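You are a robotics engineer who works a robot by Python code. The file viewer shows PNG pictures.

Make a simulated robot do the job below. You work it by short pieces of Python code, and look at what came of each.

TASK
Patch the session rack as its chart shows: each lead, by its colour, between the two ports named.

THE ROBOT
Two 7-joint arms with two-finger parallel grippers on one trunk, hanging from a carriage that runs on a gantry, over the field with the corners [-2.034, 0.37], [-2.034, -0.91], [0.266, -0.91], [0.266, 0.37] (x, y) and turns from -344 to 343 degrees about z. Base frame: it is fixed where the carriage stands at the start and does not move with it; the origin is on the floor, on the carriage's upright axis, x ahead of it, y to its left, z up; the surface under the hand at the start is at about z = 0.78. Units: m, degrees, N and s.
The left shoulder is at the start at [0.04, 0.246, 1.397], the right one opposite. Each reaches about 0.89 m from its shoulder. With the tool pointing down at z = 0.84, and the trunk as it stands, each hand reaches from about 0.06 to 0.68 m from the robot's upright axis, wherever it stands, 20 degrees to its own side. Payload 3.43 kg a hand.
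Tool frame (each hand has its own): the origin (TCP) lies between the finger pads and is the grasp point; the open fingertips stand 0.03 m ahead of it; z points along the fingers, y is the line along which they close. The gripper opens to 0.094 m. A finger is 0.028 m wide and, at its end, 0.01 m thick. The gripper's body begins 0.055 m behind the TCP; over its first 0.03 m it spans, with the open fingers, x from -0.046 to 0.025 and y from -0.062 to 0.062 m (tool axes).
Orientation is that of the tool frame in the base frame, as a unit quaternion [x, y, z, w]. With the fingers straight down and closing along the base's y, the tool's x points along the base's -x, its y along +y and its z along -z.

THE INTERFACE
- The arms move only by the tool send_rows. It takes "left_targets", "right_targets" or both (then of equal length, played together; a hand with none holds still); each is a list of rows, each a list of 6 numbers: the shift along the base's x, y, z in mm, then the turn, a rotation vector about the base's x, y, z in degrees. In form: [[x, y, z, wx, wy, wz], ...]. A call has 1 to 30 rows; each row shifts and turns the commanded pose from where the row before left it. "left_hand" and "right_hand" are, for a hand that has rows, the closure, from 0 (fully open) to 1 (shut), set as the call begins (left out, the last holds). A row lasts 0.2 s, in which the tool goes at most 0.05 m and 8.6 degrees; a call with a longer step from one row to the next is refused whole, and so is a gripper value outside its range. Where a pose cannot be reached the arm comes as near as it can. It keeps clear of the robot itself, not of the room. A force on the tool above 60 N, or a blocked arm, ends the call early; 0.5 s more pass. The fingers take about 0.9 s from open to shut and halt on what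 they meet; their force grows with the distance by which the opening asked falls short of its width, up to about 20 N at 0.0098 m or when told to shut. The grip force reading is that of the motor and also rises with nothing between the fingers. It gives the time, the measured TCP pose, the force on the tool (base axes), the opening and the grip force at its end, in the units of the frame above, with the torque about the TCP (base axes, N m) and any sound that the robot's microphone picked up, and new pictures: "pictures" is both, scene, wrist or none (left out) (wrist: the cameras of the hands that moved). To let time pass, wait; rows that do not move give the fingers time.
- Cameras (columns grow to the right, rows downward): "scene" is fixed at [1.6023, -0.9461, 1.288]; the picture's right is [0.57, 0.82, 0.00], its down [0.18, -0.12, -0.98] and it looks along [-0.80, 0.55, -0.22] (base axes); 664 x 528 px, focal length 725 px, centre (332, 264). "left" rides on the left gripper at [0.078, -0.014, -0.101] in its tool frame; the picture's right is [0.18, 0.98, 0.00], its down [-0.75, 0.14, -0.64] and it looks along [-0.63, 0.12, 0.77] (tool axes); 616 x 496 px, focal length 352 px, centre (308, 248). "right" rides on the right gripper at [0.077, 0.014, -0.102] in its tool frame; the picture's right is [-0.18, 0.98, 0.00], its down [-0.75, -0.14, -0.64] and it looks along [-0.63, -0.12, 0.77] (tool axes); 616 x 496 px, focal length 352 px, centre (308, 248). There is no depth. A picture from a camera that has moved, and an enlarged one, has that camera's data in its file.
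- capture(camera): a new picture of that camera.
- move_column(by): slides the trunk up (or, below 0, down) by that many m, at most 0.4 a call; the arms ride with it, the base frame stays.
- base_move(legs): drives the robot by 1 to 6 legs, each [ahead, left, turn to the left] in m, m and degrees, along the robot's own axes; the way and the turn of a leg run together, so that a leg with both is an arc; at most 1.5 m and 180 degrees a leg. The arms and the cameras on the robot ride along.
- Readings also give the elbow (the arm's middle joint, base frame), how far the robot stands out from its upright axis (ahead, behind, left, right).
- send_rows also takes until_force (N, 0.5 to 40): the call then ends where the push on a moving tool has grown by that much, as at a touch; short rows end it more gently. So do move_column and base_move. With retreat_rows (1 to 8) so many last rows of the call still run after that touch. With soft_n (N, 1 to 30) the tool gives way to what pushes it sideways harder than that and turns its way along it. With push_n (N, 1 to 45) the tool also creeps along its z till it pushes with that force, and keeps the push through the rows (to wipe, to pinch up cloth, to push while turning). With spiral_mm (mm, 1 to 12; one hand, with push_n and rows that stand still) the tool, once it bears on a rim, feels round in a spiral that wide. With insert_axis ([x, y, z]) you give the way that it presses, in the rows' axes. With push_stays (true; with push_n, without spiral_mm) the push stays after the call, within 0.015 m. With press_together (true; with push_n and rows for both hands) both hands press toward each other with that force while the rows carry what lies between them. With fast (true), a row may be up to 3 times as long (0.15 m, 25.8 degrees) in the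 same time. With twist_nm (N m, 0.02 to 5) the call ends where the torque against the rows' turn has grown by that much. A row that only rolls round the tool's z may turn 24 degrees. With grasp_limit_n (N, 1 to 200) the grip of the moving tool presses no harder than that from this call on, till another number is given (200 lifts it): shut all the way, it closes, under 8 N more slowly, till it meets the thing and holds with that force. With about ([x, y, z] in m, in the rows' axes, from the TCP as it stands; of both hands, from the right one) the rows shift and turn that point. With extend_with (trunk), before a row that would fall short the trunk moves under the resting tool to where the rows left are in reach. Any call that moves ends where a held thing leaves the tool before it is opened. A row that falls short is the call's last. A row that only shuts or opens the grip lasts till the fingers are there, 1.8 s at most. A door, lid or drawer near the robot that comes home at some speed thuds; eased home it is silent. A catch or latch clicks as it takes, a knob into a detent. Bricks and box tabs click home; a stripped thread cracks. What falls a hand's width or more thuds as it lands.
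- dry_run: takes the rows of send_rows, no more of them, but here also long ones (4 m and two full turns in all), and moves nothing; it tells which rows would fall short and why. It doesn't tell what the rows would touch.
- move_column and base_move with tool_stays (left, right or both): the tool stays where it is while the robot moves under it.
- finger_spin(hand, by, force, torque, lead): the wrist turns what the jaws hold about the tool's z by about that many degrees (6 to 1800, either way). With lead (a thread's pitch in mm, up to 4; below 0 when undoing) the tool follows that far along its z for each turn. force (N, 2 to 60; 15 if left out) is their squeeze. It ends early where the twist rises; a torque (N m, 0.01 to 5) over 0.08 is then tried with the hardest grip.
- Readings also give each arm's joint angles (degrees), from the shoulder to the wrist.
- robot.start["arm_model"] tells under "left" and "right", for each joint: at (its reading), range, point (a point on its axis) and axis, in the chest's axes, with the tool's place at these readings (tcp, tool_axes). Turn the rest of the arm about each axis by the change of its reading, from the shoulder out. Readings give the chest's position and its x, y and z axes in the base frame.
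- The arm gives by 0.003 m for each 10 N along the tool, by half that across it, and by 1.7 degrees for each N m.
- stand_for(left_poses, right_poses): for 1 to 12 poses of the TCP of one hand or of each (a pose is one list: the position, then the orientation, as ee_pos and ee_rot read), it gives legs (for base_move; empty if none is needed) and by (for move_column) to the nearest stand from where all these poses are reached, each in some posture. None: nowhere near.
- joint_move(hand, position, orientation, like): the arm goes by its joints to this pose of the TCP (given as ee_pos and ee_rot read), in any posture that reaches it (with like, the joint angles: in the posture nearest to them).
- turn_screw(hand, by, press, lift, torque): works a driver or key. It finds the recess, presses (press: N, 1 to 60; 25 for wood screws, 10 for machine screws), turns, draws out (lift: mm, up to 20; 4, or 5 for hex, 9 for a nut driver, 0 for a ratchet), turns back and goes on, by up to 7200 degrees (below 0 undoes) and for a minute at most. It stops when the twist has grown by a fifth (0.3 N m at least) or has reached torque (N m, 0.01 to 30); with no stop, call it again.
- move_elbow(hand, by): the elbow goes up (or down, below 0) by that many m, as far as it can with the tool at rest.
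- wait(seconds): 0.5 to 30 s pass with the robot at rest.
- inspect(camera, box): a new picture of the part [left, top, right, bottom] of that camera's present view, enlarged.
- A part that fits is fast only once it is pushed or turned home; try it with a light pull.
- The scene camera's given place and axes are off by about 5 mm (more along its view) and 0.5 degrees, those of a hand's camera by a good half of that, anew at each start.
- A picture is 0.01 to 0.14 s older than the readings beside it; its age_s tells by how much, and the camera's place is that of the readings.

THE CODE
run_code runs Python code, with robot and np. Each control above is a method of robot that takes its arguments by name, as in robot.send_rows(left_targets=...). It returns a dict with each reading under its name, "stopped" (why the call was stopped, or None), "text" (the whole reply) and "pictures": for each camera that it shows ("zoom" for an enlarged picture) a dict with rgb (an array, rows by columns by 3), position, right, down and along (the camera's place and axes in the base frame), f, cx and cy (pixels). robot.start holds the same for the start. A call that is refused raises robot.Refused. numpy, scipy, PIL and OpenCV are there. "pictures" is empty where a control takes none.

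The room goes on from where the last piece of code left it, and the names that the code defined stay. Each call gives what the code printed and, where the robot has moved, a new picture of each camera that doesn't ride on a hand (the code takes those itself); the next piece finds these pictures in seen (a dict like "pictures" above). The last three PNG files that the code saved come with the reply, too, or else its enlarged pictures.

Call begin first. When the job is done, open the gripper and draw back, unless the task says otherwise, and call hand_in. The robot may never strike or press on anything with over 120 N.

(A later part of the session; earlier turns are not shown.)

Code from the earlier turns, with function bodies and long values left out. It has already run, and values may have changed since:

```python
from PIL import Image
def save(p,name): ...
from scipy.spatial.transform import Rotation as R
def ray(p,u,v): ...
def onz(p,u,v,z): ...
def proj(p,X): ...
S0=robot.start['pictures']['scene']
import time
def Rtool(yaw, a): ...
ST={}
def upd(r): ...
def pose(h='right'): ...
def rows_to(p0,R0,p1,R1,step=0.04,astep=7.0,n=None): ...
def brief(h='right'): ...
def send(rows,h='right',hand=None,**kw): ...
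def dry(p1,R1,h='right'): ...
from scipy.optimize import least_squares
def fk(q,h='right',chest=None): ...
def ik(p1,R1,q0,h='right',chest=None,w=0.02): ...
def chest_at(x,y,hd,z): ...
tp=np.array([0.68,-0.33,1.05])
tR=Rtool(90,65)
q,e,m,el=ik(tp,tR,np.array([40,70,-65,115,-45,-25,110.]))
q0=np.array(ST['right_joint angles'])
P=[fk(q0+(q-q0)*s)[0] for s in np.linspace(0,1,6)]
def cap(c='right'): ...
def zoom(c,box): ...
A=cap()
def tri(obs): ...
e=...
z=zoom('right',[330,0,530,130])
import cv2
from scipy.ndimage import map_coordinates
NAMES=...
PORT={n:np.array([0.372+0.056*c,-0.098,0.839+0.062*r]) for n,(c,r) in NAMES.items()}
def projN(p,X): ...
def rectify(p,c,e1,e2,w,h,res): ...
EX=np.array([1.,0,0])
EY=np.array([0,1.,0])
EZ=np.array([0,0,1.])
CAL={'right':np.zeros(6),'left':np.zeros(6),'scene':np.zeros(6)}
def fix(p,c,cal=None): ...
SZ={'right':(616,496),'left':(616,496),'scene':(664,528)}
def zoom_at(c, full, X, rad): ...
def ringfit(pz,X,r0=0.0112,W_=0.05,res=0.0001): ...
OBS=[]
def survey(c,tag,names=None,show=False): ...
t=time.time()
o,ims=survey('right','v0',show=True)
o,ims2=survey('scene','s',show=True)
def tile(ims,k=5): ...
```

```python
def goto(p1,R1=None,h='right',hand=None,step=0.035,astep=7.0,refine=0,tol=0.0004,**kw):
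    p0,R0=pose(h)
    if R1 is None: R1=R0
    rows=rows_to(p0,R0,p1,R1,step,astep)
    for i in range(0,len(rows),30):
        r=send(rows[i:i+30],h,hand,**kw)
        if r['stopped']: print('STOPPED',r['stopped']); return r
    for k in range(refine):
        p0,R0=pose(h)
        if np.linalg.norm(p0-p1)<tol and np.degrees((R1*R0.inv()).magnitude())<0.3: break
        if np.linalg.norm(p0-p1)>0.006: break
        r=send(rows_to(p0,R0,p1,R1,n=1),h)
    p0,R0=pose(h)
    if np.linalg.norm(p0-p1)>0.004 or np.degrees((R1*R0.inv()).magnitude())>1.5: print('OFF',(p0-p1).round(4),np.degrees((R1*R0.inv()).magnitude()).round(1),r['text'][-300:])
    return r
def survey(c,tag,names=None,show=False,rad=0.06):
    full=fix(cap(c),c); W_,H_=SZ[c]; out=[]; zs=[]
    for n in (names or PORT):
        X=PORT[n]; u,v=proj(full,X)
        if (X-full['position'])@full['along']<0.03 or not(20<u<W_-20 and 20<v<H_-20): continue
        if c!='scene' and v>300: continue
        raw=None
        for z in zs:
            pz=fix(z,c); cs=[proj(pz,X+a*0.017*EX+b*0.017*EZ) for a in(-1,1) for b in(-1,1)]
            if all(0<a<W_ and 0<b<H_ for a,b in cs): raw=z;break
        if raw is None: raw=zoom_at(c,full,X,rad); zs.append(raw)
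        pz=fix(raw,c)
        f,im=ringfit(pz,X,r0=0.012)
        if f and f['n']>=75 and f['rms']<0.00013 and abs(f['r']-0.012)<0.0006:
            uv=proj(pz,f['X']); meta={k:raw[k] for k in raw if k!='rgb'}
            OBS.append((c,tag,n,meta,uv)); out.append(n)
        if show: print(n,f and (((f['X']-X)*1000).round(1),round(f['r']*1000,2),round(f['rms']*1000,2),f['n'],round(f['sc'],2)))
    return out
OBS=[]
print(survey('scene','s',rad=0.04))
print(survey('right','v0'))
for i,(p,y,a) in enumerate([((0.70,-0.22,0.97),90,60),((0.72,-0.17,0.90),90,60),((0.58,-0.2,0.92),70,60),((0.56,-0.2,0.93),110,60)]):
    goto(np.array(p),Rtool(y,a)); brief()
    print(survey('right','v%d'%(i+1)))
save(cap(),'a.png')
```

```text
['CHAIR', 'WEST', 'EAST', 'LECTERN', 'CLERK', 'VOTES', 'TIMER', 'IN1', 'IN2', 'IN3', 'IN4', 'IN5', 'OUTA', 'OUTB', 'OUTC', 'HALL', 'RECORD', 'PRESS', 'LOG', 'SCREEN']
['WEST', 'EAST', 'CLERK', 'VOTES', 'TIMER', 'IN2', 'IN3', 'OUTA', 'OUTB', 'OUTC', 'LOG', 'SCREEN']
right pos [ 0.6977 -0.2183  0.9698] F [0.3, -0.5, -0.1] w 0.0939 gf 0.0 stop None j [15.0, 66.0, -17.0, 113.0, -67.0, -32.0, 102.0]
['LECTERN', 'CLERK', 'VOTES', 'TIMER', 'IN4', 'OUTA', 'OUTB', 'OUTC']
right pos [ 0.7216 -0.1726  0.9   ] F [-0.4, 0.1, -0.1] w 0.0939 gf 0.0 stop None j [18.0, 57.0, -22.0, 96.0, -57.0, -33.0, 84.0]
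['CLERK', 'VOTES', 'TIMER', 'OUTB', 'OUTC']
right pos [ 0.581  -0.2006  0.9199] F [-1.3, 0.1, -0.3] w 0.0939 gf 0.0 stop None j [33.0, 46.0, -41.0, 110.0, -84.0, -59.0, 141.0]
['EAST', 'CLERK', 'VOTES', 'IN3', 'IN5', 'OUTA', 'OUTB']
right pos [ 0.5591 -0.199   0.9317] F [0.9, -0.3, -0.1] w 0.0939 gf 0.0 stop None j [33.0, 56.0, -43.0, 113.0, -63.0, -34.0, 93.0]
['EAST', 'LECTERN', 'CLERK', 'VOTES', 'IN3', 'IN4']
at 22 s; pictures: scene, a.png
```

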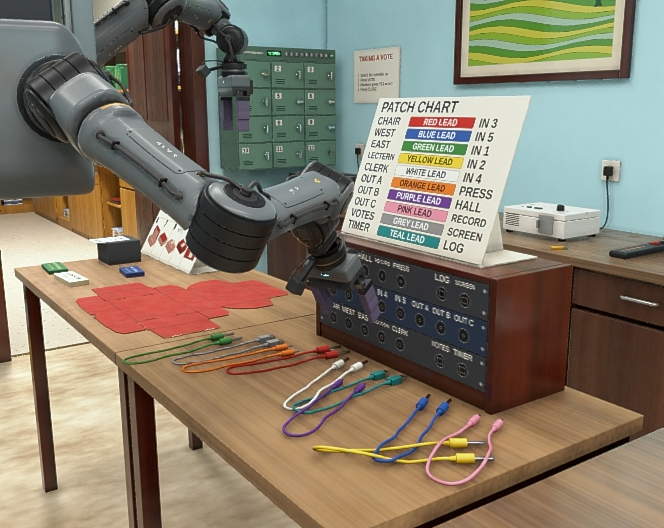

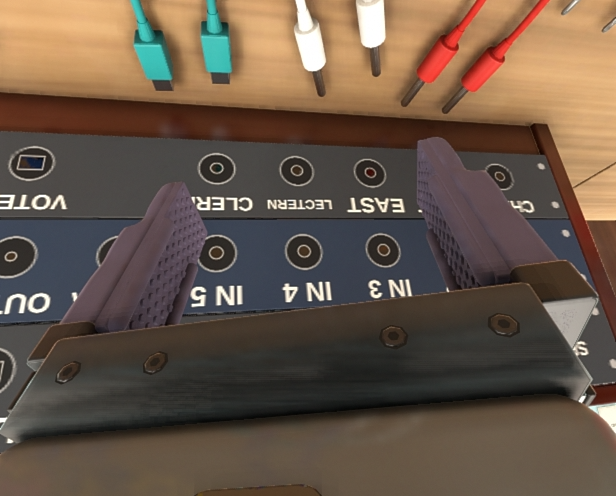

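```python
def roll(Q,deg): return Q*R.from_euler('z',deg,degrees=True)
V=[((0.45,-0.17,0.90),Rtool(90,60)),((0.42,-0.25,0.90),Rtool(90,70)),((0.50,-0.2,0.96),roll(Rtool(100,50),0)),((0.60,-0.28,0.92),Rtool(90,75)),((0.66,-0.18,0.99),Rtool(110,58)),((0.76,-0.2,0.95),R.from_euler('y',20,degrees=True)*Rtool(95,60)),((0.68,-0.2,0.93),R.from_euler('y',-20,degrees=True)*Rtool(85,65))]
for i,(p,Q) in enumerate(V):
    goto(np.array(p),Q); brief()
    print(survey('right','w%d'%(i+1)))
def ba(cams=('right','scene'),perview=False):
    names=list(PORT); 
    def model(k):
        o=k[:3]; Q=R.from_rotvec(k[3:6]).as_matrix()
        return {n:o+Q@np.array([k[6]*NAMES[n][0],0,k[7]*NAMES[n][1]]) for n in names}
    def f(k):
        P=model(k); out=[]
        for c,tag,n,meta,uv in OBS:
            if c not in cams: continue
            i=cams.index(c); p=fix(meta,c,k[8+6*i:14+6*i]); d=(P[n]-p['position'])@p['along']
            out+=list((proj(p,P[n])-uv)*d/p['f']*1000)
        pri=np.concatenate([k[8+6*i:14+6*i]/np.array([.005]*3+[.008]*3)*0.3 for i in range(len(cams))])
        return np.r_[out,pri]
    k0=np.r_[0.372,-0.098,0.839,0,0,0,0.056,0.062,np.zeros(6*len(cams))]
    s=least_squares(f,k0,x_scale=0.001)
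    res=s.fun[:-6*len(cams)].reshape(-1,2); tags=[o[1] for o in OBS if o[0] in cams]
    for t in dict.fromkeys(tags):
        m=np.array([x==t for x in tags]); print(t,m.sum(),res[m].mean(0).round(2),res[m].std(0).round(2))
    return s.x,model(s.x)
k,P=ba(); print(k[:3].round(4),np.degrees(k[3:6]).round(2),k[6:8].round(5)); print((k[8:11]*1000).round(2),np.degrees(k[11:14]).round(2),(k[14:17]*1000).round(2),np.degrees(k[17:20]).round(2))
```

```text
right pos [ 0.4486 -0.1709  0.8988] F [-0.4, 0.3, -0.5] w 0.0939 gf 0.0 stop None j [38.0, 33.0, -51.0, 103.0, -71.0, -59.0, 118.0]
['WEST', 'EAST', 'CLERK']
right pos [ 0.4216 -0.2486  0.9007] F [-0.4, 0.0, 1.0] w 0.0939 gf 0.1 stop None j [60.0, 34.0, -80.0, 112.0, -84.0, -45.0, 157.0]
['CHAIR', 'WEST', 'EAST']
right pos [ 0.4987 -0.2007  0.9576] F [0.2, 0.2, -0.6] w 0.0939 gf 0.0 stop None j [59.0, 59.0, -79.0, 123.0, -45.0, -46.0, 113.0]
['CHAIR', 'WEST', 'EAST', 'LECTERN', 'CLERK', 'IN2', 'IN3', 'IN4', 'OUTA', 'HALL', 'RECORD']
right pos [ 0.6012 -0.2807  0.9214] F [-0.3, -0.4, -0.3] w 0.0939 gf 0.1 stop None j [60.0, 66.0, -77.0, 120.0, -72.0, -28.0, 132.0]
['LECTERN', 'CLERK', 'VOTES']
right pos [ 0.6595 -0.1784  0.9903] F [0.2, 0.4, 0.1] w 0.0939 gf 0.1 stop None j [65.0, 74.0, -74.0, 109.0, -52.0, -13.0, 93.0]
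['CHAIR', 'WEST', 'EAST', 'LECTERN', 'CLERK', 'VOTES', 'TIMER', 'IN2', 'IN3', 'IN5', 'OUTA', 'OUTB', 'OUTC', 'PRESS', 'SCREEN']
right pos [ 0.7589 -0.2017  0.9477] F [0.2, 0.1, 0.3] w 0.0939 gf 0.0 stop None j [56.0, 81.0, -74.0, 95.0, -39.0, 11.0, 99.0]
['EAST', 'LECTERN', 'CLERK', 'VOTES', 'TIMER', 'IN4', 'IN5', 'OUTB', 'OUTC', 'PRESS', 'LOG']
right pos [ 0.6799 -0.199   0.9317] F [0.4, 0.1, -0.7] w 0.0939 gf 0.1 stop None j [62.0, 60.0, -79.0, 108.0, -73.0, -49.0, 126.0]
['VOTES', 'TIMER', 'OUTA', 'OUTB', 'OUTC']
s 20 [ 0. -0.] [0.05 0.03]
v0 12 [ 0.15 -0.39] [0.54 0.2 ]
v1 8 [-0.8  -0.58] [0.39 0.22]
v2 5 [-0.46 -1.01] [0.17 0.11]
v3 7 [1.02 0.65] [0.21 0.36]
v4 6 [0.15 0.6 ] [0.33 0.07]
w1 3 [-0.23 -1.19] [0.39 0.14]
w2 3 [ 1.11 -1.38] [0.3  0.01]
w3 11 [-1.42  0.1 ] [0.39 0.33]
w4 3 [-0.23  0.33] [0.4  0.17]
w5 15 [0.78 0.39] [0.32 0.3 ]
w6 11 [0.09 0.43] [0.29 0.26]
w7 5 [-0.02  0.28] [0.13 0.21]
[ 0.3693 -0.1041  0.8392] [-0.35 -0.24  0.07] [0.056   0.06183]
[ 2.02  2.86 -1.79] [ 0.32  0.18 -0.23] [ 3.62 -1.32 -8.94] [-0.03 -0.47  0.29]
at 32 s; pictures: scene, 181_zoom.png, 182_zoom.png, 183_zoom.png
```

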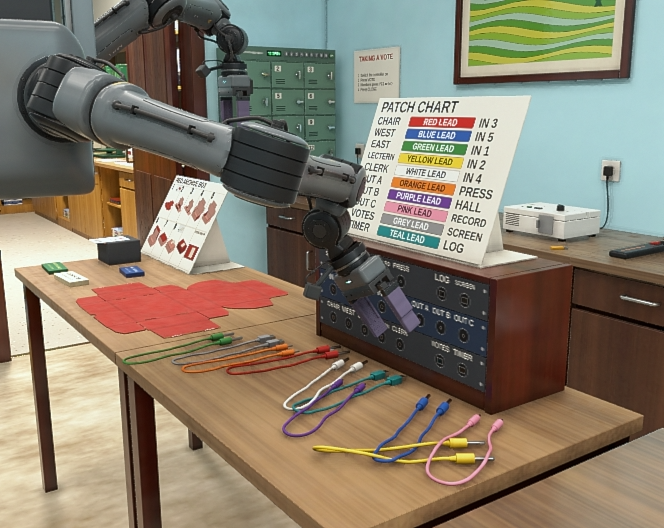

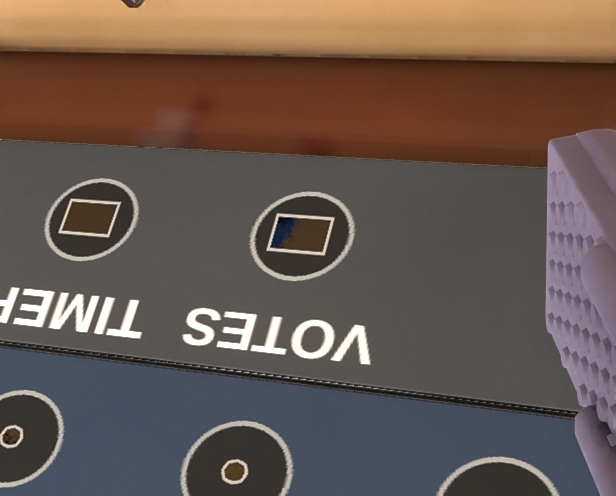

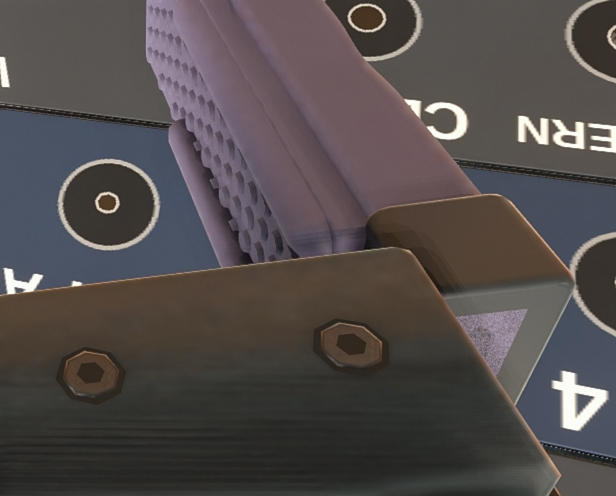

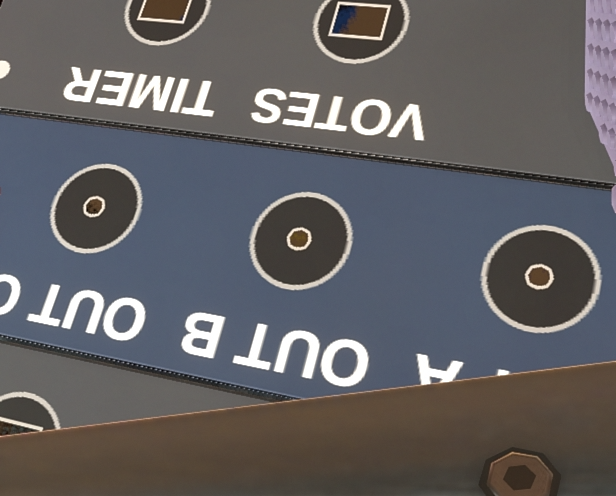

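```python
def ba2(cams=('right','scene'),sig_t=0.001,sig_r=np.radians(0.1),extra=False):
    names=list(PORT); O=[o for o in OBS if o[0] in cams]
    tags=list(dict.fromkeys(o[1] for o in O if o[0]!='scene')); nc=len(cams); n0=6+6*nc
    def model(k):
        o=k[:3]; Q=R.from_rotvec([0,0,k[3]]).as_matrix()
        return {n:o+Q@np.array([k[4]*NAMES[n][0],0,k[5]*NAMES[n][1]]) for n in names}
    def f(k):
        P=model(k); out=[]; cache={}
        for c,tag,n,meta,uv in O:
            i=cams.index(c)
            if (c,tag) not in cache:
                p=fix(meta,c,k[6+6*i:12+6*i]); B=np.c_[p['right'],p['down'],p['along']]; pos=p['position']
                if c!='scene':
                    j=tags.index(tag); e=k[n0+6*j:n0+6*j+6]; pos=pos+e[:3]; B=R.from_rotvec(e[3:]).as_matrix()@B
                cache[(c,tag)]=(pos,B)
            pos,B=cache[(c,tag)]; d=B.T@(P[n]-pos)
            out+=[(d[0]-(uv[0]-meta['cx'])*d[2]/meta['f'])/0.00007,(d[1]-(uv[1]-meta['cy'])*d[2]/meta['f'])/0.00007]
        pri=np.concatenate([k[6+6*i:12+6*i]/np.array([.005]*3+[.008]*3) for i in range(nc)])
        pv=(k[n0:].reshape(-1,6)/np.array([sig_t,sig_t,sig_t]+[sig_r]*3)).ravel()
        return np.r_[out,pri,pv]
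    k0=np.r_[0.372,-0.098,0.839,0,0.056,0.062,np.zeros(6*nc+6*len(tags))]
    s=least_squares(f,k0,x_scale=0.001)
    print('rms mm',np.sqrt(np.mean(s.fun[:2*len(O)]**2))*0.07)
    cov=np.linalg.inv(s.jac.T@s.jac); print('sd',(np.sqrt(np.diag(cov))[:n0]*1000).round(2))
    for j,t in enumerate(tags):
        e=s.x[n0+6*j:n0+6*j+6]; print(t,(e[:3]*1000).round(2),np.degrees(e[3:]).round(2))
    k=s.x; print(k[:3].round(4),np.degrees(k[3]).round(2),k[4:6].round(5))
    for i,c in enumerate(cams): print(c,(k[6+6*i:9+6*i]*1000).round(2),np.degrees(k[9+6*i:12+6*i]).round(2))
    return k,model(k)
k,P=ba2()
meas=np.array([[0.6977,-0.2183,0.9698],[0.7216,-0.1726,0.9],[0.581,-0.2006,0.9199],[0.5591,-0.199,0.9317],[0.4486,-0.1709,0.8988],[0.4216,-0.2486,0.9007],[0.4987,-0.2007,0.9576],[0.6012,-0.2807,0.9214],[0.6595,-0.1784,0.9903],[0.7589,-0.2017,0.9477],[0.6799,-0.199,0.9317]])
tg=np.array([(0.70,-0.22,0.97),(0.72,-0.17,0.90),(0.58,-0.2,0.92),(0.56,-0.2,0.93)]+[v[0] for v in V])
nz=np.vstack([np.zeros(3),np.cumsum(meas-tg,0)]); print((-(nz-nz.mean(0))*1000).round(2)); print((nz.mean(0)*1000).round(2))
```

```text
rms mm 0.01723337947943399
sd [1.41 1.5  1.59 1.76 0.12 0.13 1.21 1.6  1.33 0.82 1.69 0.84 2.47 1.59
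 2.83 0.33 1.73 0.52]
v0 [-0.26 -0.56  0.25] [-0.17  0.16 -0.05]
v1 [ 0.15  0.72 -1.75] [ 0.03 -0.01  0.  ]
v2 [-0.11 -0.66 -0.6 ] [-0.05 -0.    0.02]
v3 [-0.32  0.84  0.32] [ 0.09 -0.04  0.02]
v4 [-0.13  0.38  0.94] [ 0.07 -0.04 -0.03]
w1 [ 0.57 -0.42 -0.02] [-0.01 -0.04 -0.05]
w2 [-0.37 -0.85  0.22] [-0.01  0.1  -0.03]
w3 [ 1.89 -0.45  1.01] [-0.04 -0.23  0.  ]
w4 [0.01 0.06 0.35] [0.02 0.01 0.02]
w5 [-0.65  0.58 -0.28] [0.04 0.07 0.06]
w6 [-0.64  0.13 -0.18] [-0.03 -0.   -0.06]
w7 [-0.35  0.45 -0.09] [0.06 0.01 0.07]
[ 0.3697 -0.1046  0.8395] 0.09 [0.05567 0.06175]
right [ 3.23  0.28 -1.29] [ 0.05  0.08 -0.07]
scene [-1.55  6.05 -6.14] [ 0.24 -0.29  0.21]
[[-1.1  -0.54 -0.18]
 [ 1.2  -2.24  0.02]
 [-0.4   0.36  0.02]
 [-1.4   0.96  0.12]
 [-0.5  -0.04 -1.58]
 [ 0.9   0.86 -0.38]
 [-0.7  -0.54 -1.07]
 [ 0.6   0.16  1.33]
 [-0.6   0.86 -0.07]
 [-0.1  -0.74 -0.37]
 [ 1.    0.96  1.93]
 [ 1.1  -0.04  0.23]]
[-1.1  -0.54 -0.18]
at 32 s; pictures: none, as the robot has not moved
```

```python
CAL['right']=k[6:12].copy(); CAL['scene']=k[12:18].copy(); PORT=P; KBA=k.copy()
from PIL import ImageDraw
def grid_img(im,c,w,h,res,step,lab=2,ax=('x','y')):
    I=Image.fromarray(im).convert('RGB'); D=ImageDraw.Draw(I,'RGBA')
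    x0=c[0]-w/2; y1=c[1]+h/2
    for i in range(int(np.ceil(x0/step)),int(np.floor((x0+w)/step))+1):
        u=(i*step-x0)/res; D.line([(u,0),(u,I.height)],fill=(0,255,255,70 if i%lab else 130))
        if i%lab==0: D.text((u+2,2),'%.3f'%(i*step),fill=(255,255,255,255))
    for i in range(int(np.ceil((y1-h)/step)),int(np.floor(y1/step))+1):
        v=(y1-i*step)/res; D.line([(0,v),(I.width,v)],fill=(0,255,255,70 if i%lab else 130))
        if i%lab==0: D.text((2,v+2),'%.3f'%(i*step),fill=(255,255,255,255))
    return I
def top(p,c,w,h,res,z=0.785): return rectify(p,np.array([c[0],c[1],z]),EX,-EY,w,h,res)
def mosaic(ps,c,w,h,res,z=0.785):
    a=(np.arange(int(round(w/res)))+0.5)*res-w/2; b=(np.arange(int(round(h/res)))+0.5)*res-h/2
    X=np.array([c[0],c[1],z])+a[None,:,None]*EX-b[:,None,None]*EY
    best=np.full(X.shape[:2],-1.0); out=np.zeros(X.shape[:2]+(3,),np.uint8)
    for p in ps:
        u,v=projN(p,X); d=X-p['position']; dist=np.linalg.norm(d,axis=2)
        u0=(u-p['cx'])/p['f']*351.6+308; v0=(v-p['cy'])/p['f']*351.6+248
        ok=(u>1)&(u<615)&(v>1)&(v<495)&(d@p['along']>0)
        ok&=~((v0>335-u0*0.115)|((u0>410)&(v0>130)&(u0<440+(v0-130)*0.75))|((u0<212)&(v0>175)&(u0>160-(v0-175)*0.72))|((u0>500)&(v0>255)))
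        sc=np.where(ok,p['f']*np.abs(d[...,2])/dist**2,-1)
        m=sc>best; im=top(p,c,w,h,res,z); out[m]=im[m]; best[m]=sc[m]
    return out
def shots():
    return [fix(zoom('right',b),'right') for b in ([0,0,320,258],[296,0,616,258],[148,60,468,318])]
PS=[]
for x in (0.80,0.55,0.32):
    goto(np.array([x,-0.30,1.0]),Rtool(90,90)); brief(); PS+=shots()
c=(0.55,-0.30); Image.fromarray(mosaic(PS,c,0.9,0.5,0.0007)).save('m.png')
grid_img(mosaic(PS,c,0.9,0.5,0.0007),c,0.9,0.5,0.0007,0.05).save('a.png')
import os; os.remove('m.png')
```

```text
right pos [ 0.8    -0.2997  1.0009] F [-0.4, 0.5, -0.5] w 0.0939 gf 0.0 stop None j [95.0, 78.0, -101.0, 98.0, -84.0, 0.0, 105.0]
right pos [ 0.5509 -0.2998  0.9997] F [0.2, 0.3, 0.1] w 0.0939 gf 0.1 stop None j [107.0, 52.0, -116.0, 123.0, -74.0, 2.0, 154.0]
OFF [ 0.0895  0.0039 -0.001 ] 0.5 w a turn about the tool's z of: [0.0, -350.0]
trunk travel left (down, up): [-0.45, 0.331]
robot x, y, heading: [0.2637, -0.667, 85.0]
stands out: [0.595, 0.094, 0.466, 0.461]
chest position: [0.2628, -0.6702, 1.297]
chest axes: [[0.0856, 0.9963, 0.0001], [-0.9963, 0.0856, 0.0], [0.0, -0.0001, 1.0]]
right pos [ 0.4095 -0.2961  0.999 ] F [-0.5, 0.5, 0.7] w 0.0939 gf 0.1 stop None j [90.0, 31.0, -96.0, 119.0, -84.0, -2.0, 172.0]
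at 38 s; pictures: scene, a.png
```

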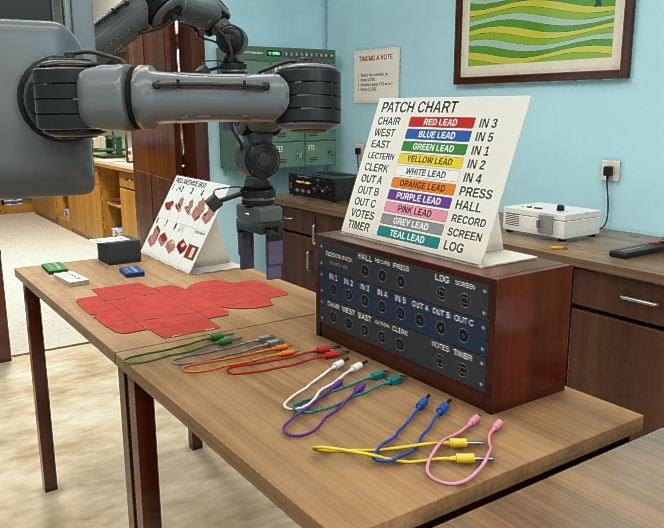

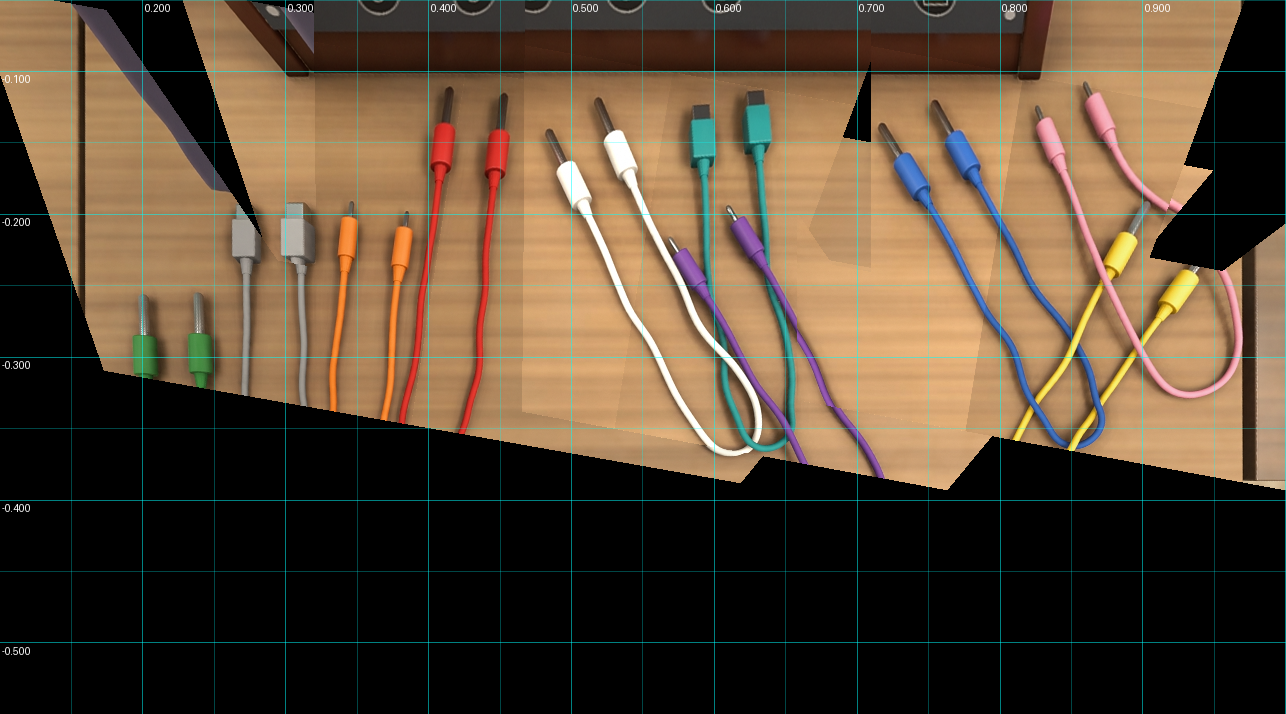

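```python
W=[((0.37,-0.13,0.865),90,66),((0.76,-0.13,0.865),90,66),((0.76,-0.13,0.99),90,66),((0.37,-0.13,0.93),90,66),((0.48,-0.2,0.99),90,66),((0.2,-0.31,0.815),90,66),((0.92,-0.26,0.815),55,66),((0.87,-0.14,0.815),115,66),((0.5,-0.38,0.815),90,66),((0.5,-0.38,0.95),90,66),((0.3,-0.3,0.95),90,80),((0.55,-0.3,1.0),90,85)]
for ch in [(0.264,-0.67,85,1.30),(0.264,-0.67,85,1.36),(0.264,-0.62,85,1.38),(0.264,-0.62,95,1.38),(0.264,-0.67,95,1.36),(0.264,-0.58,90,1.42)]:
    o=[ik(np.array(p),Rtool(y,a),np.array([30,55,-55,107,-45,-45,95.]),chest=chest_at(*ch)) for p,y,a in W]
    print(ch,[round(x[2]) if x[1]<0.002 else 'X' for x in o],[round(x[0][6]) for x in o])
```

```text
(0.264, -0.67, 85, 1.3) [16, 35, 25, 16, 15, 28, 37, 33, 17, 'X', 'X', 13] [112, 90, 103, 150, 157, 69, 96, 51, 89, 172, 172, 156]
(0.264, -0.67, 85, 1.36) [37, 39, 29, 16, 19, 29, 44, 18, 27, 7, 'X', 15] [79, 80, 98, 127, 148, 68, 84, 75, 73, 150, 172, 151]
(0.264, -0.62, 85, 1.38) [39, 42, 32, 22, 18, 30, 51, 30, 27, 4, 'X', 15] [99, 79, 98, 95, 150, 57, 92, 50, 62, 102, 172, 153]
(0.264, -0.62, 95, 1.38) [44, 49, 39, 13, 17, 36, 55, 44, 24, 0, 'X', 8] [90, 86, 101, 142, 154, 59, 116, 50, 64, 63, 172, 154]
(0.264, -0.67, 95, 1.36) [42, 43, 32, 16, 18, 35, 54, 33, 23, 2, 'X', 12] [82, 85, 100, 142, 152, 60, 106, 53, 77, 143, 172, 153]
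(0.264, -0.58, 90, 1.42) [48, 51, 41, 39, 20, 31, 58, 37, 32, 6, 'X', 11] [75, 78, 95, 76, 143, 52, 103, 46, 57, 42, 172, 150]
at 38 s; pictures: none, as the robot has not moved
```

```python
QP=np.array([20,50,-50,107,-35,-45,85.])
def reposture(p,Q,h='right',q0=None):
    q,e,m,el=ik(np.array(p),Q,QP if q0 is None else q0,h=h,w=0.005)
    qc=np.array(ST[h+'_joint angles']); Pp=np.array([fk(qc+(q-qc)*s,h)[0] for s in np.linspace(0,1,8)])
    print('repost',q.round(),round(e,4),round(m),'ymax',Pp[:,1].max().round(3),'zmin',Pp[:,2].min().round(3))
    assert e<0.002 and Pp[:,2].min()>0.85 and (h=='left' or Pp[:,1].max()<-0.16)
    return upd(robot.joint_move(hand=h,position=[float(x) for x in p],orientation=[float(x) for x in Q.as_quat()],like=[float(x) for x in q]))
upd(robot.move_column(by=0.07))
goto(np.array([0.62,-0.30,1.02]),Rtool(90,80)); brief()
A_=66
reposture((0.705,-0.27,0.93),Rtool(90,A_)); brief()
def clos(w): return float(np.clip(1-w/0.094,0,1))
goto(np.array([0.705,-0.27,0.835]),Rtool(90,A_),hand=1.0,refine=1); brief()
r=send([[0,0,-1.5,0,0,0]]*24,until_force=2.0); print(r['text'])
z=zoom_at('scene',fix(cap('scene'),'scene'),np.array([0.705,-0.26,0.80]),0.04); save(z,'a.png')
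save(cap(),'b.png')
```

```text
right pos [ 0.6208 -0.3009  1.0223] F [0.6, 0.2, 0.0] w 0.0939 gf 0.1 stop None j [98.0, 68.0, -116.0, 124.0, -66.0, -15.0, 138.0]
repost [  7.  69. -27. 109. -51. -31.  94.] 0.0 33 ymax -0.255 zmin 0.93
right pos [ 0.7044 -0.2693  0.9304] F [1.5, 0.1, -0.3] w 0.0939 gf 0.0 stop None j [6.0, 69.0, -28.0, 109.0, -50.0, -30.0, 94.0]
right pos [ 0.7032 -0.2691  0.8377] F [-0.8, -0.1, 0.8] w 0.0 gf 13.7 stop None j [5.0, 60.0, -33.0, 96.0, -37.0, -31.0, 79.0]
clock: 52.0
left_ee_pos: [-0.0629, -0.1007, 1.3249]
left_ee_rot: [-0.676, 0.736, 0.0, 0.001]
left_contact_force: [0.1, 0.7, 0.6]
left_moment: [0.0, -0.01, 0.01]
left_gripper_width: 0.0938
left_grasp_force: 0.2
left_joint angles: [130.9, -13.5, 118.5, 77.6, 83.5, 42.1, -146.3]
left_elbow: [0.0936, -0.3502, 1.5732]
right_ee_pos: [0.703, -0.2697, 0.8134]
right_ee_rot: [-0.69, 0.693, 0.146, 0.147]
right_contact_force: [0.0, -0.7, -0.1]
right_moment: [0.06, -0.04, 0.02]
right_gripper_width: 0.0
right_grasp_force: 13.6
right_joint angles: [4.6, 57.3, -34.5, 92.1, -34.1, -30.5, 75.4]
right_elbow: [0.7901, -0.6336, 1.1738]
right joints allow a turn about the tool's z of: [200.0, -270.0]
trunk travel left (down, up): [-0.52, 0.261]
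robot x, y, heading: [0.2637, -0.667, 85.0]
stands out: [0.595, 0.094, 0.465, 0.601]
chest position: [0.2646, -0.6711, 1.3657]
chest axes: [[0.0855, 0.9963, 0.0], [-0.9963, 0.0855, 0.0], [0.0, 0.0, 1.0]]
stopped in row 17 (right hand): the force on the tool changed by as much as was asked; the commanded pose now lies on the row's line, as far along as the tool got
at 52 s; pictures: scene, a.png, b.png
```

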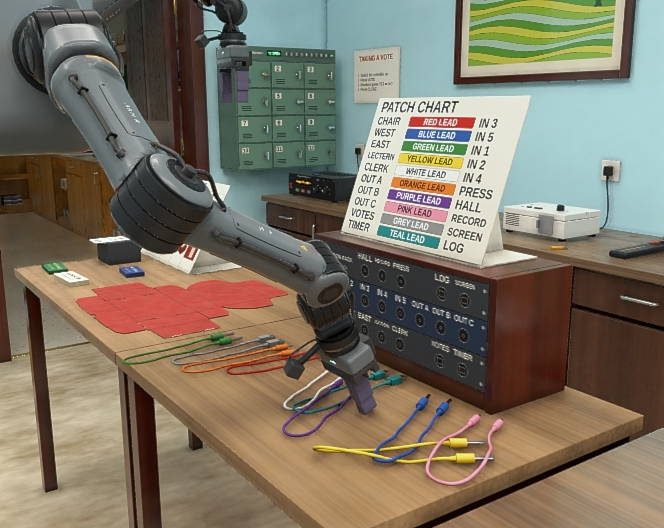

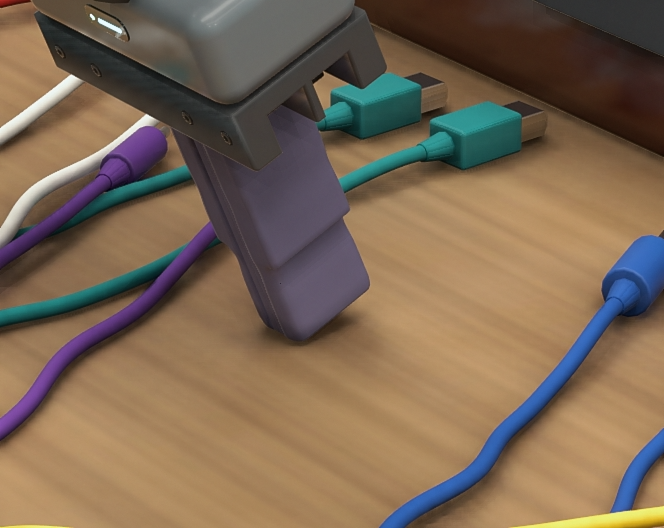

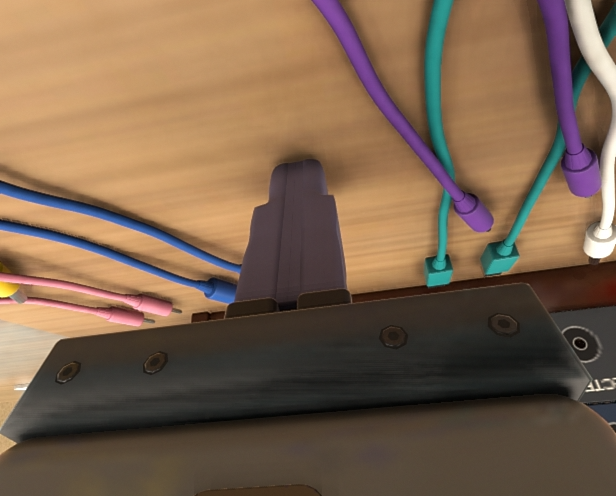

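```python
for i in range(4):
    r=send([[0,0,-0.5,0,0,0],[0]*6,[0]*6,[0]*6]); print(ST['right_ee_pos'],ST['right_contact_force'],ST['chest position'])
    if ST['right_contact_force'][2]>4: break
send([[0,0,20,0,0,0]]*2,hand=clos(0.04))
goto(np.array([0.70,-0.17,0.88]),Rtool(90,A_))
def portpos(n,c='right',full=None,rad=0.02):
    if full is None: full=fix(cap(c),c)
    pz=fix(zoom_at(c,full,PORT[n],rad),c); f,im=ringfit(pz,PORT[n],r0=0.012); return f,pz
for i,d in enumerate([(0,0,0),(1,0,0),(1,0,0),(0,0,1),(0,0,1),(-1,0,-1),(-1,0,-1),(0,0,0)]):
    send([list(d)+[0,0,0],[0]*6]); f,pz=portpos('VOTES'); e=(f['X']-PORT['VOTES'])
    print(d,ST['right_ee_pos'],ST['right_ee_rot'],'cam',pz['position'].round(4),'true-ish',((pose()[0]-e)*1000).round(2),f['n'])
save(cap(),'a.png')
```

```text
[0.703, -0.2697, 0.8134] [-1.3, 1.0, -0.1] [0.2646, -0.6711, 1.3657]
[0.703, -0.2697, 0.8134] [-0.6, -1.2, 2.1] [0.2647, -0.6711, 1.3657]
[0.7031, -0.2698, 0.8134] [-1.6, -1.0, 5.0] [0.2646, -0.671, 1.3658]
(0, 0, 0) [0.6999, -0.1698, 0.8801] [0.692, -0.691, -0.149, -0.146] cam [ 0.6827 -0.2837  0.9412] true-ish [ 698.76 -169.8   880.07] 90
(1, 0, 0) [0.7013, -0.1705, 0.8806] [0.692, -0.691, -0.149, -0.146] cam [ 0.6842 -0.2832  0.9428] true-ish [ 699.54 -170.5   878.82] 90
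(1, 0, 0) [0.7032, -0.1698, 0.8795] [0.692, -0.691, -0.149, -0.146] cam [ 0.6851 -0.2831  0.9414] true-ish [ 701.68 -169.8   879.04] 90
(0, 0, 1) [0.7022, -0.1686, 0.8824] [0.692, -0.691, -0.149, -0.146] cam [ 0.6849 -0.283   0.9428] true-ish [ 701.87 -168.6   881.39] 90
(0, 0, 1) [0.7009, -0.1698, 0.8826] [0.692, -0.691, -0.149, -0.146] cam [ 0.6849 -0.2837  0.9444] true-ish [ 700.05 -169.8   881.26] 90
(-1, 0, -1) [0.7, -0.1699, 0.8807] [0.692, -0.691, -0.149, -0.146] cam [ 0.6828 -0.2829  0.9433] true-ish [ 700.35 -169.9   879.63] 90
(-1, 0, -1) [0.7001, -0.1694, 0.8811] [0.692, -0.691, -0.149, -0.146] cam [ 0.6828 -0.2828  0.9419] true-ish [ 700.17 -169.4   879.89] 90
(0, 0, 0) [0.7002, -0.1694, 0.8812] [0.692, -0.691, -0.149, -0.146] cam [ 0.6829 -0.2828  0.9421] true-ish [ 699.45 -169.4   880.15] 90
at 62 s; pictures: scene, a.png
```

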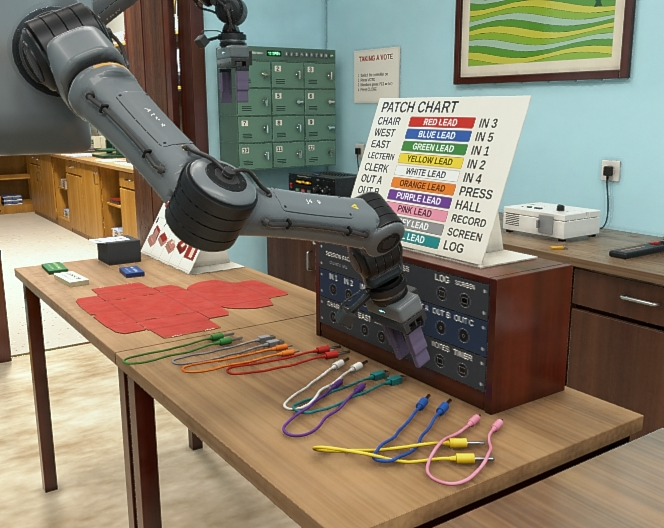

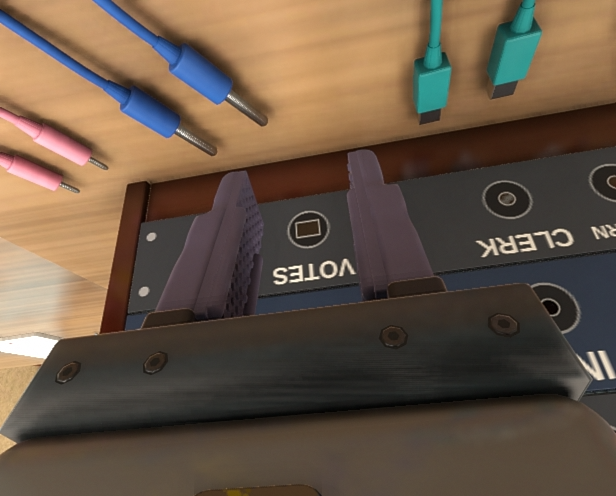

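```python
ZT=0.8134
goto(np.array([0.72,-0.17,0.90]),Rtool(90,A_),hand=0)
goto(np.array([0.73,-0.15,0.95]),Rtool(90,75))
full=fix(cap(),'right')
ims=[]
for c,z in [((0.755,-0.155),0.788),((0.61,-0.14),0.787),((0.85,-0.135),0.7865)]:
    pz=fix(zoom_at('right',full,np.array([c[0],c[1],z]),0.045),'right')
    ims.append(np.array(grid_img(top(pz,c,0.09,0.09,0.0002,z),c,0.09,0.09,0.0002,0.01)))
Image.fromarray(np.hstack(ims)).save('a.png')
fs=fix(cap('scene'),'scene'); ims=[]
for c,z in [((0.755,-0.155),0.788),((0.61,-0.14),0.787)]:
    pz=fix(zoom_at('scene',fs,np.array([c[0],c[1],z]),0.045),'scene'); ims.append(pz['rgb'])
Image.fromarray(np.hstack(ims)).save('b.png')
```

```text
at 64 s; pictures: scene, a.png, b.png
```

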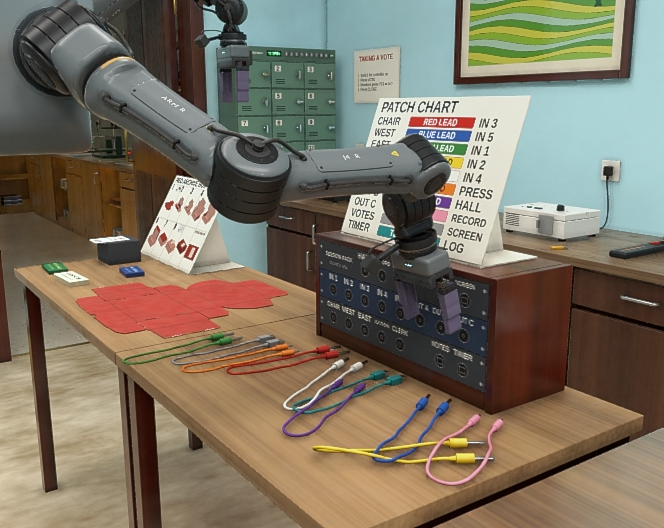

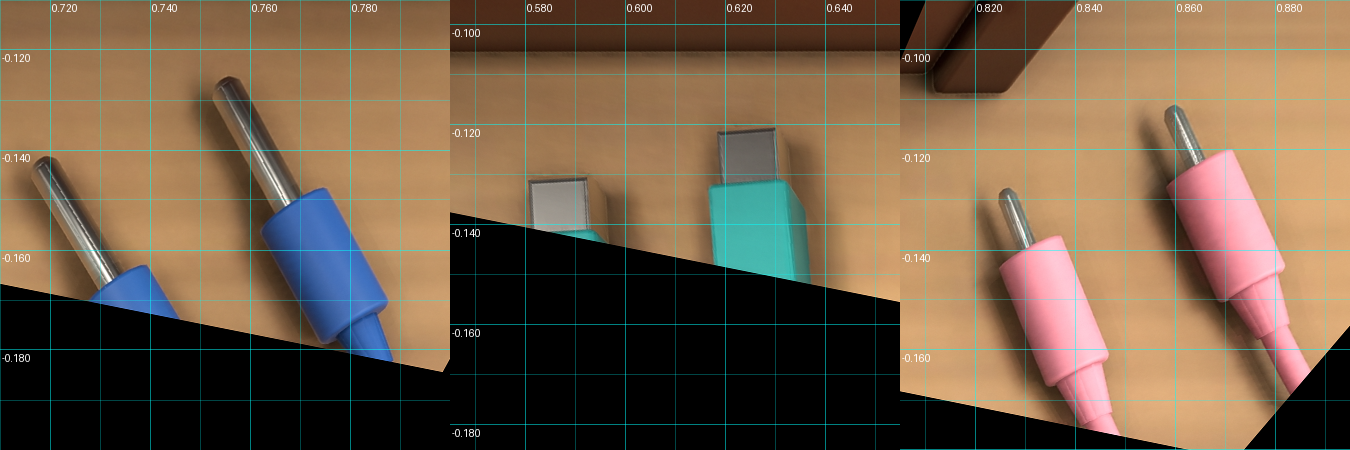

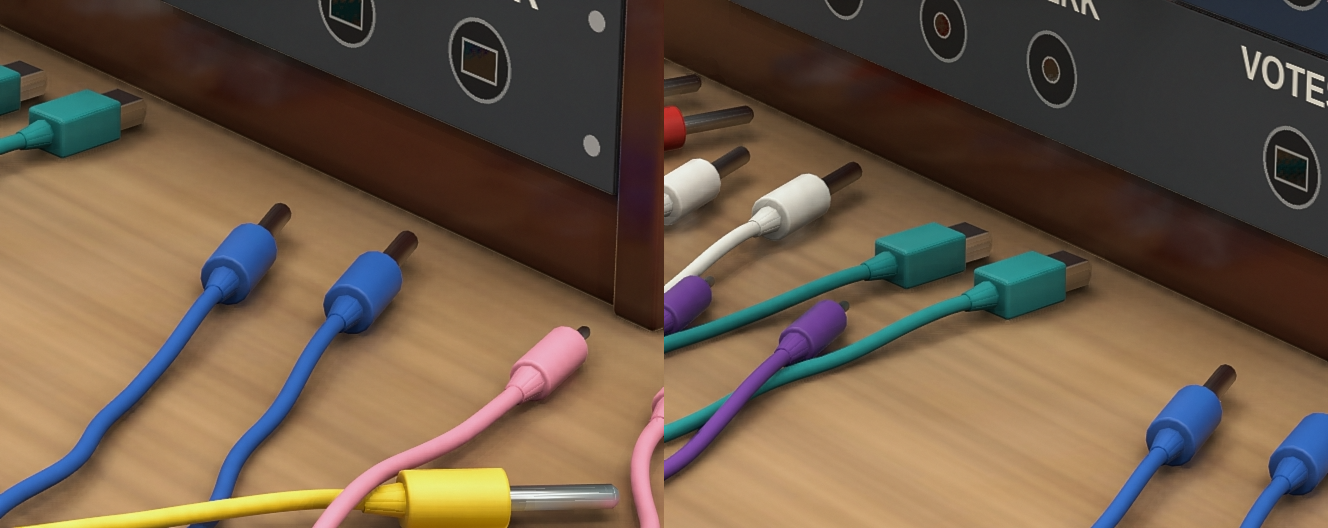

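```python
def scene_map(c=(0.57,-0.28),w=0.92,h=0.52,res=0.0008):
    zs=[fix(zoom('scene',b),'scene') for b in ([95,250,365,465],[270,313,540,528])]+[fix(cap('scene'),'scene')]
    out=None
    for p in zs[::-1]:
        im=top(p,c,w,h,res,0.783); 
        if out is None: out=im
        else:
            m=cv2.erode((im.sum(2)>0).astype(np.uint8),np.ones((5,5)))>0; out[m]=im[m]
    return grid_img(out,c,w,h,res,0.05)
scene_map().save('a.png')
```

```text
at 64 s; pictures: a.png
```

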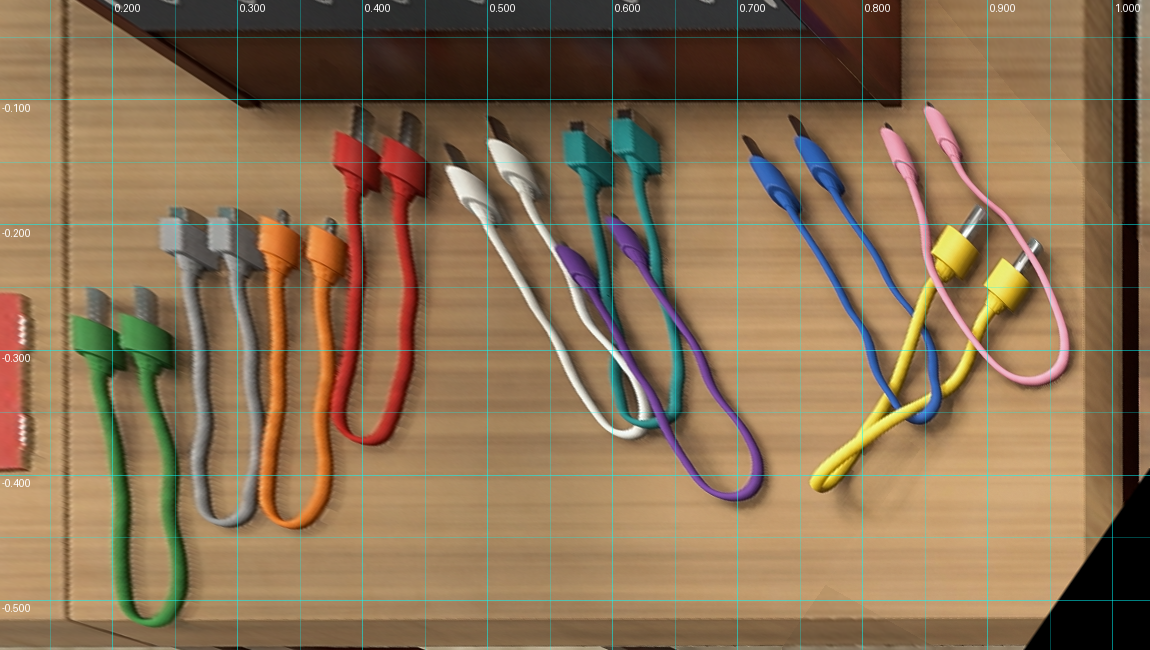

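```python
from scipy.optimize import minimize
A_=68; TAB=0.7803
KIND=dict(red='j',blue='j',green='j',yellow='j',white='j',orange='m',purple='m',pink='m',grey='s',teal='s')
DIM={'j':dict(rb=0.0075,Lb=0.026,rp=0.003,Lp=0.030),'m':dict(rb=0.006,Lb=0.026,rp=0.00175,Lp=0.0135),'s':dict(rb=0.0065,wb=0.008,Lb=0.026,rp=0.0045,wp=0.00575,Lp=0.012)}
def dirv(yaw,pitch=0): 
    y,p=np.radians([yaw,pitch]); return np.array([np.cos(y)*np.cos(p),np.sin(y)*np.cos(p),np.sin(p)])
def parts(kind,F,d,rollang=0):
    D=DIM[kind]; s=np.cross(d,EZ); s/=np.linalg.norm(s); u=np.cross(s,d)
    c_,s_=np.cos(np.radians(rollang)),np.sin(np.radians(rollang)); s,u=s*c_+u*s_,u*c_-s*s_
    th=np.linspace(0,2*np.pi,24,endpoint=False); C=np.outer(np.cos(th),s)+np.outer(np.sin(th),u)
    def box(w,h): return np.array([a*w*s+b*h*u for a in(-1,1) for b in(-1,1)])
    if kind=='s':
        body=np.vstack([F+box(D['wb'],D['rb']),F-d*D['Lb']+box(D['wb'],D['rb'])])
        pin=np.vstack([F+box(D['wp'],D['rp']),F+d*D['Lp']+box(D['wp'],D['rp'])])
    else:
        body=np.vstack([F+C*(D['rb']-0.0007),F-d*0.0007+C*D['rb'],F-d*(D['Lb']-0.0007)+C*D['rb'],F-d*D['Lb']+C*(D['rb']-0.0007)])
        pin=np.vstack([F+C*D['rp'],F+d*(D['Lp']-D['rp']*0.6)+C*D['rp'],F+d*D['Lp']+C*D['rp']*0.5])
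    cone=np.vstack([F-d*D['Lb']+C*0.0042,F-d*(D['Lb']+0.010)+C*0.003])
    return body,cone,pin
def hull(p,pts):
    u,v=projN(p,pts); return cv2.convexHull(np.c_[u,v].astype(np.float32))[:,0,:]
def cmask(rgb,col):
    h=cv2.cvtColor(cv2.GaussianBlur(np.asarray(rgb).astype(np.uint8),(0,0),1.0).astype(np.float32)/255,cv2.COLOR_RGB2HSV); H,S,V=h[...,0],h[...,1],h[...,2]
    m={'red':((H>345)|(H<12))&(S>0.58)&(V>0.3),'orange':(H>12)&(H<36)&(S>0.70)&(V>0.5),'yellow':(H>41)&(H<65)&(S>0.5),'green':(H>80)&(H<150)&(S>0.3),
       'teal':(H>155)&(H<200)&(S>0.3),'blue':(H>200)&(H<240)&(S>0.4),'purple':(H>250)&(H<305)&(S>0.42),'pink':((H>325)|(H<10))&(S>0.15)&(S<0.6)&(V>0.5),
       'white':(S<0.27)&(V>0.58),'grey':(S<0.27)&(V>0.33)}[col]
    return m.astype(np.float32)
def sil_score(p,M,polys):
    allp=np.vstack(polys); x0,y0=np.maximum(np.floor(allp.min(0))-2,0).astype(int); x1,y1=np.minimum(np.ceil(allp.max(0))+2,[M.shape[1],M.shape[0]]).astype(int)
    if x1<=x0 or y1<=y0: return -1e3
    im=np.zeros((y1-y0,x1-x0),np.uint8)
    for q in polys: cv2.fillConvexPoly(im,np.round((q-[x0,y0]-0.5)*16).astype(np.int32),255,cv2.LINE_AA,4)
    return float((im*(M[y0:y1,x0:x1]-0.5)).sum()/255)
def overlay(p,kind,F,d,rollang=0,rad=0.04,size=420,col=(0,255,0),rot=None,marks=(),ctr=None):
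    c=proj(p,F-d*0.004 if ctr is None else ctr); hw=p['f']*rad/((F-p['position'])@p['along']); sc=size/(2*hw)
    Mx=np.array([[sc,0,size/2-sc*(c[0]-0.5)-0.5],[0,sc,size/2-sc*(c[1]-0.5)-0.5]])
    im=cv2.warpAffine(np.asarray(p['rgb']).astype(np.uint8),Mx,(size,size),flags=cv2.INTER_CUBIC)
    for pts in parts(kind,F,d,rollang):
        q=(hull(p,pts)-c)*sc+size/2-0.5
        cv2.polylines(im,[np.round(q*16).astype(np.int32)],True,col,1,cv2.LINE_AA,4)
    for X in marks:
        q=(proj(p,X)-c)*sc+size/2-0.5; cv2.drawMarker(im,tuple(int(round(a)) for a in q),(255,0,255),cv2.MARKER_CROSS,10,1)
    if rot is None: rot=p['down'][2]>0
    return im[::-1,::-1].copy() if rot else im
def fit_table(p,col,F0,yaw0,z=None,search=0.012,ysearch=20):
    kind=KIND[col]; z=TAB+DIM[kind]['rb'] if z is None else z
    M=cmask(p['rgb'],col); Ms=cv2.GaussianBlur(M,(0,0),2)
    def sc(k):
        d=dirv(k[2]); F=np.array([k[0]/1000,k[1]/1000,z])+d*0.013; b,c,pn=parts(kind,F,d)
        return -sil_score(p,Ms,[hull(p,b),hull(p,c)])
    C0=(np.array(F0[:2])-dirv(yaw0)[:2]*0.013)*1000; g=np.arange(-search*1000,search*1000+0.1,3)
    best=min(((sc([C0[0]+a,C0[1]+b,yaw0]),C0[0]+a,C0[1]+b) for a in g for b in g))
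    k=np.array([best[1],best[2],yaw0]); k[2]=min((sc([k[0],k[1],y]),y) for y in np.arange(yaw0-ysearch,yaw0+ysearch+1,5))[1]
    for it in range(2):
        s=minimize(sc,k,method='Nelder-Mead',options=dict(initial_simplex=np.vstack([k,k+np.diag([1.5,1.5,4])]),xatol=0.05,fatol=1)); k=s.x
    d=dirv(k[2]); F=np.array([k[0]/1000,k[1]/1000,z])+d*0.013; b,c,pn=parts(kind,F,d)
    q=-s.fun/(sil_score(p,np.ones_like(M),[hull(p,b),hull(p,c)]))
    return F,k[2],q
BACK=0.0262
def hover(col,F0,yaw0,h=0.055,yaw_hand=None,**kw):
    yh=yaw0 if yaw_hand is None else yaw_hand
    p=np.array([F0[0],F0[1],0])-dirv(yh)*(BACK+0.005); p[2]=ZT+h
    goto(p,Rtool(yh,A_),hand=clos(0.06)); return look(col,F0,yaw0,**kw)
def look(col,F0,yaw0,**kw):
    global PL
    F0=np.array([F0[0],F0[1],TAB+0.007]); full=fix(cap(),'right')
    pz=fix(zoom_at('right',full,F0-dirv(yaw0)*0.01,0.05),'right')
    F,yaw,q=fit_table(pz,col,F0,yaw0,**kw)
    ps=fix(zoom_at('scene',FS,F,0.04),'scene')
    k=KIND[col]; f2=np.asarray(full['rgb'])[::-1,::-1]
    Image.fromarray(np.hstack([overlay(pz,k,F,dirv(yaw),size=360),overlay(ps,k,F,dirv(yaw),size=360),cv2.resize(f2[130:],(606,360))])).save('a.png')
    PL=dict(col=col,F=F,yaw=yaw); print('plug',col,F.round(4),round(yaw,1),'q',round(q,2)); brief(); return PL
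FS=fix(cap('scene'),'scene')
for p,y in [((0.53,-0.46,0.815),50),((0.53,-0.46,0.87),50),((0.53,-0.42,0.87),60)]:
    print(ik(np.array(p),Rtool(y,A_),QP))
goto(np.array([0.6,-0.22,0.92]),Rtool(90,A_))
hover('orange',(0.378,-0.211),87)
```

```text
(array([ -6.22381785,  50.67975624, -68.00266891, 119.72329244,
        38.37753367, -74.18798397,  73.71764825]), np.float64(1.4956422933611827e-05), np.float64(24.27670755780767), array([ 0.75487225, -0.68720165,  1.1287124 ]))
(array([  5.74828163,  58.33424676, -79.49537665, 130.06928861,
        35.2028936 , -81.92000763,  83.52758637]), np.float64(1.5863452345188905e-05), np.float64(13.930711393935837), array([ 0.78669583, -0.64963179,  1.16325415]))
(array([-18.04859055,  46.73506008, -44.86556765, 127.70186317,
        27.9608172 , -76.88145344,  57.59336228]), np.float64(4.1544950103530424e-05), np.float64(16.29813683043156), array([ 0.73921354, -0.72776691,  1.12278466]))
plug orange [ 0.3841 -0.2111  0.7863] 82.3 q 0.86
right pos [ 0.3777 -0.2419  0.8693] F [0.7, 0.2, 0.2] w 0.06 gf 0.1 stop None j [23.0, 23.0, -51.0, 98.0, -58.0, -72.0, 107.0]
at 67 s; pictures: scene, a.png
```

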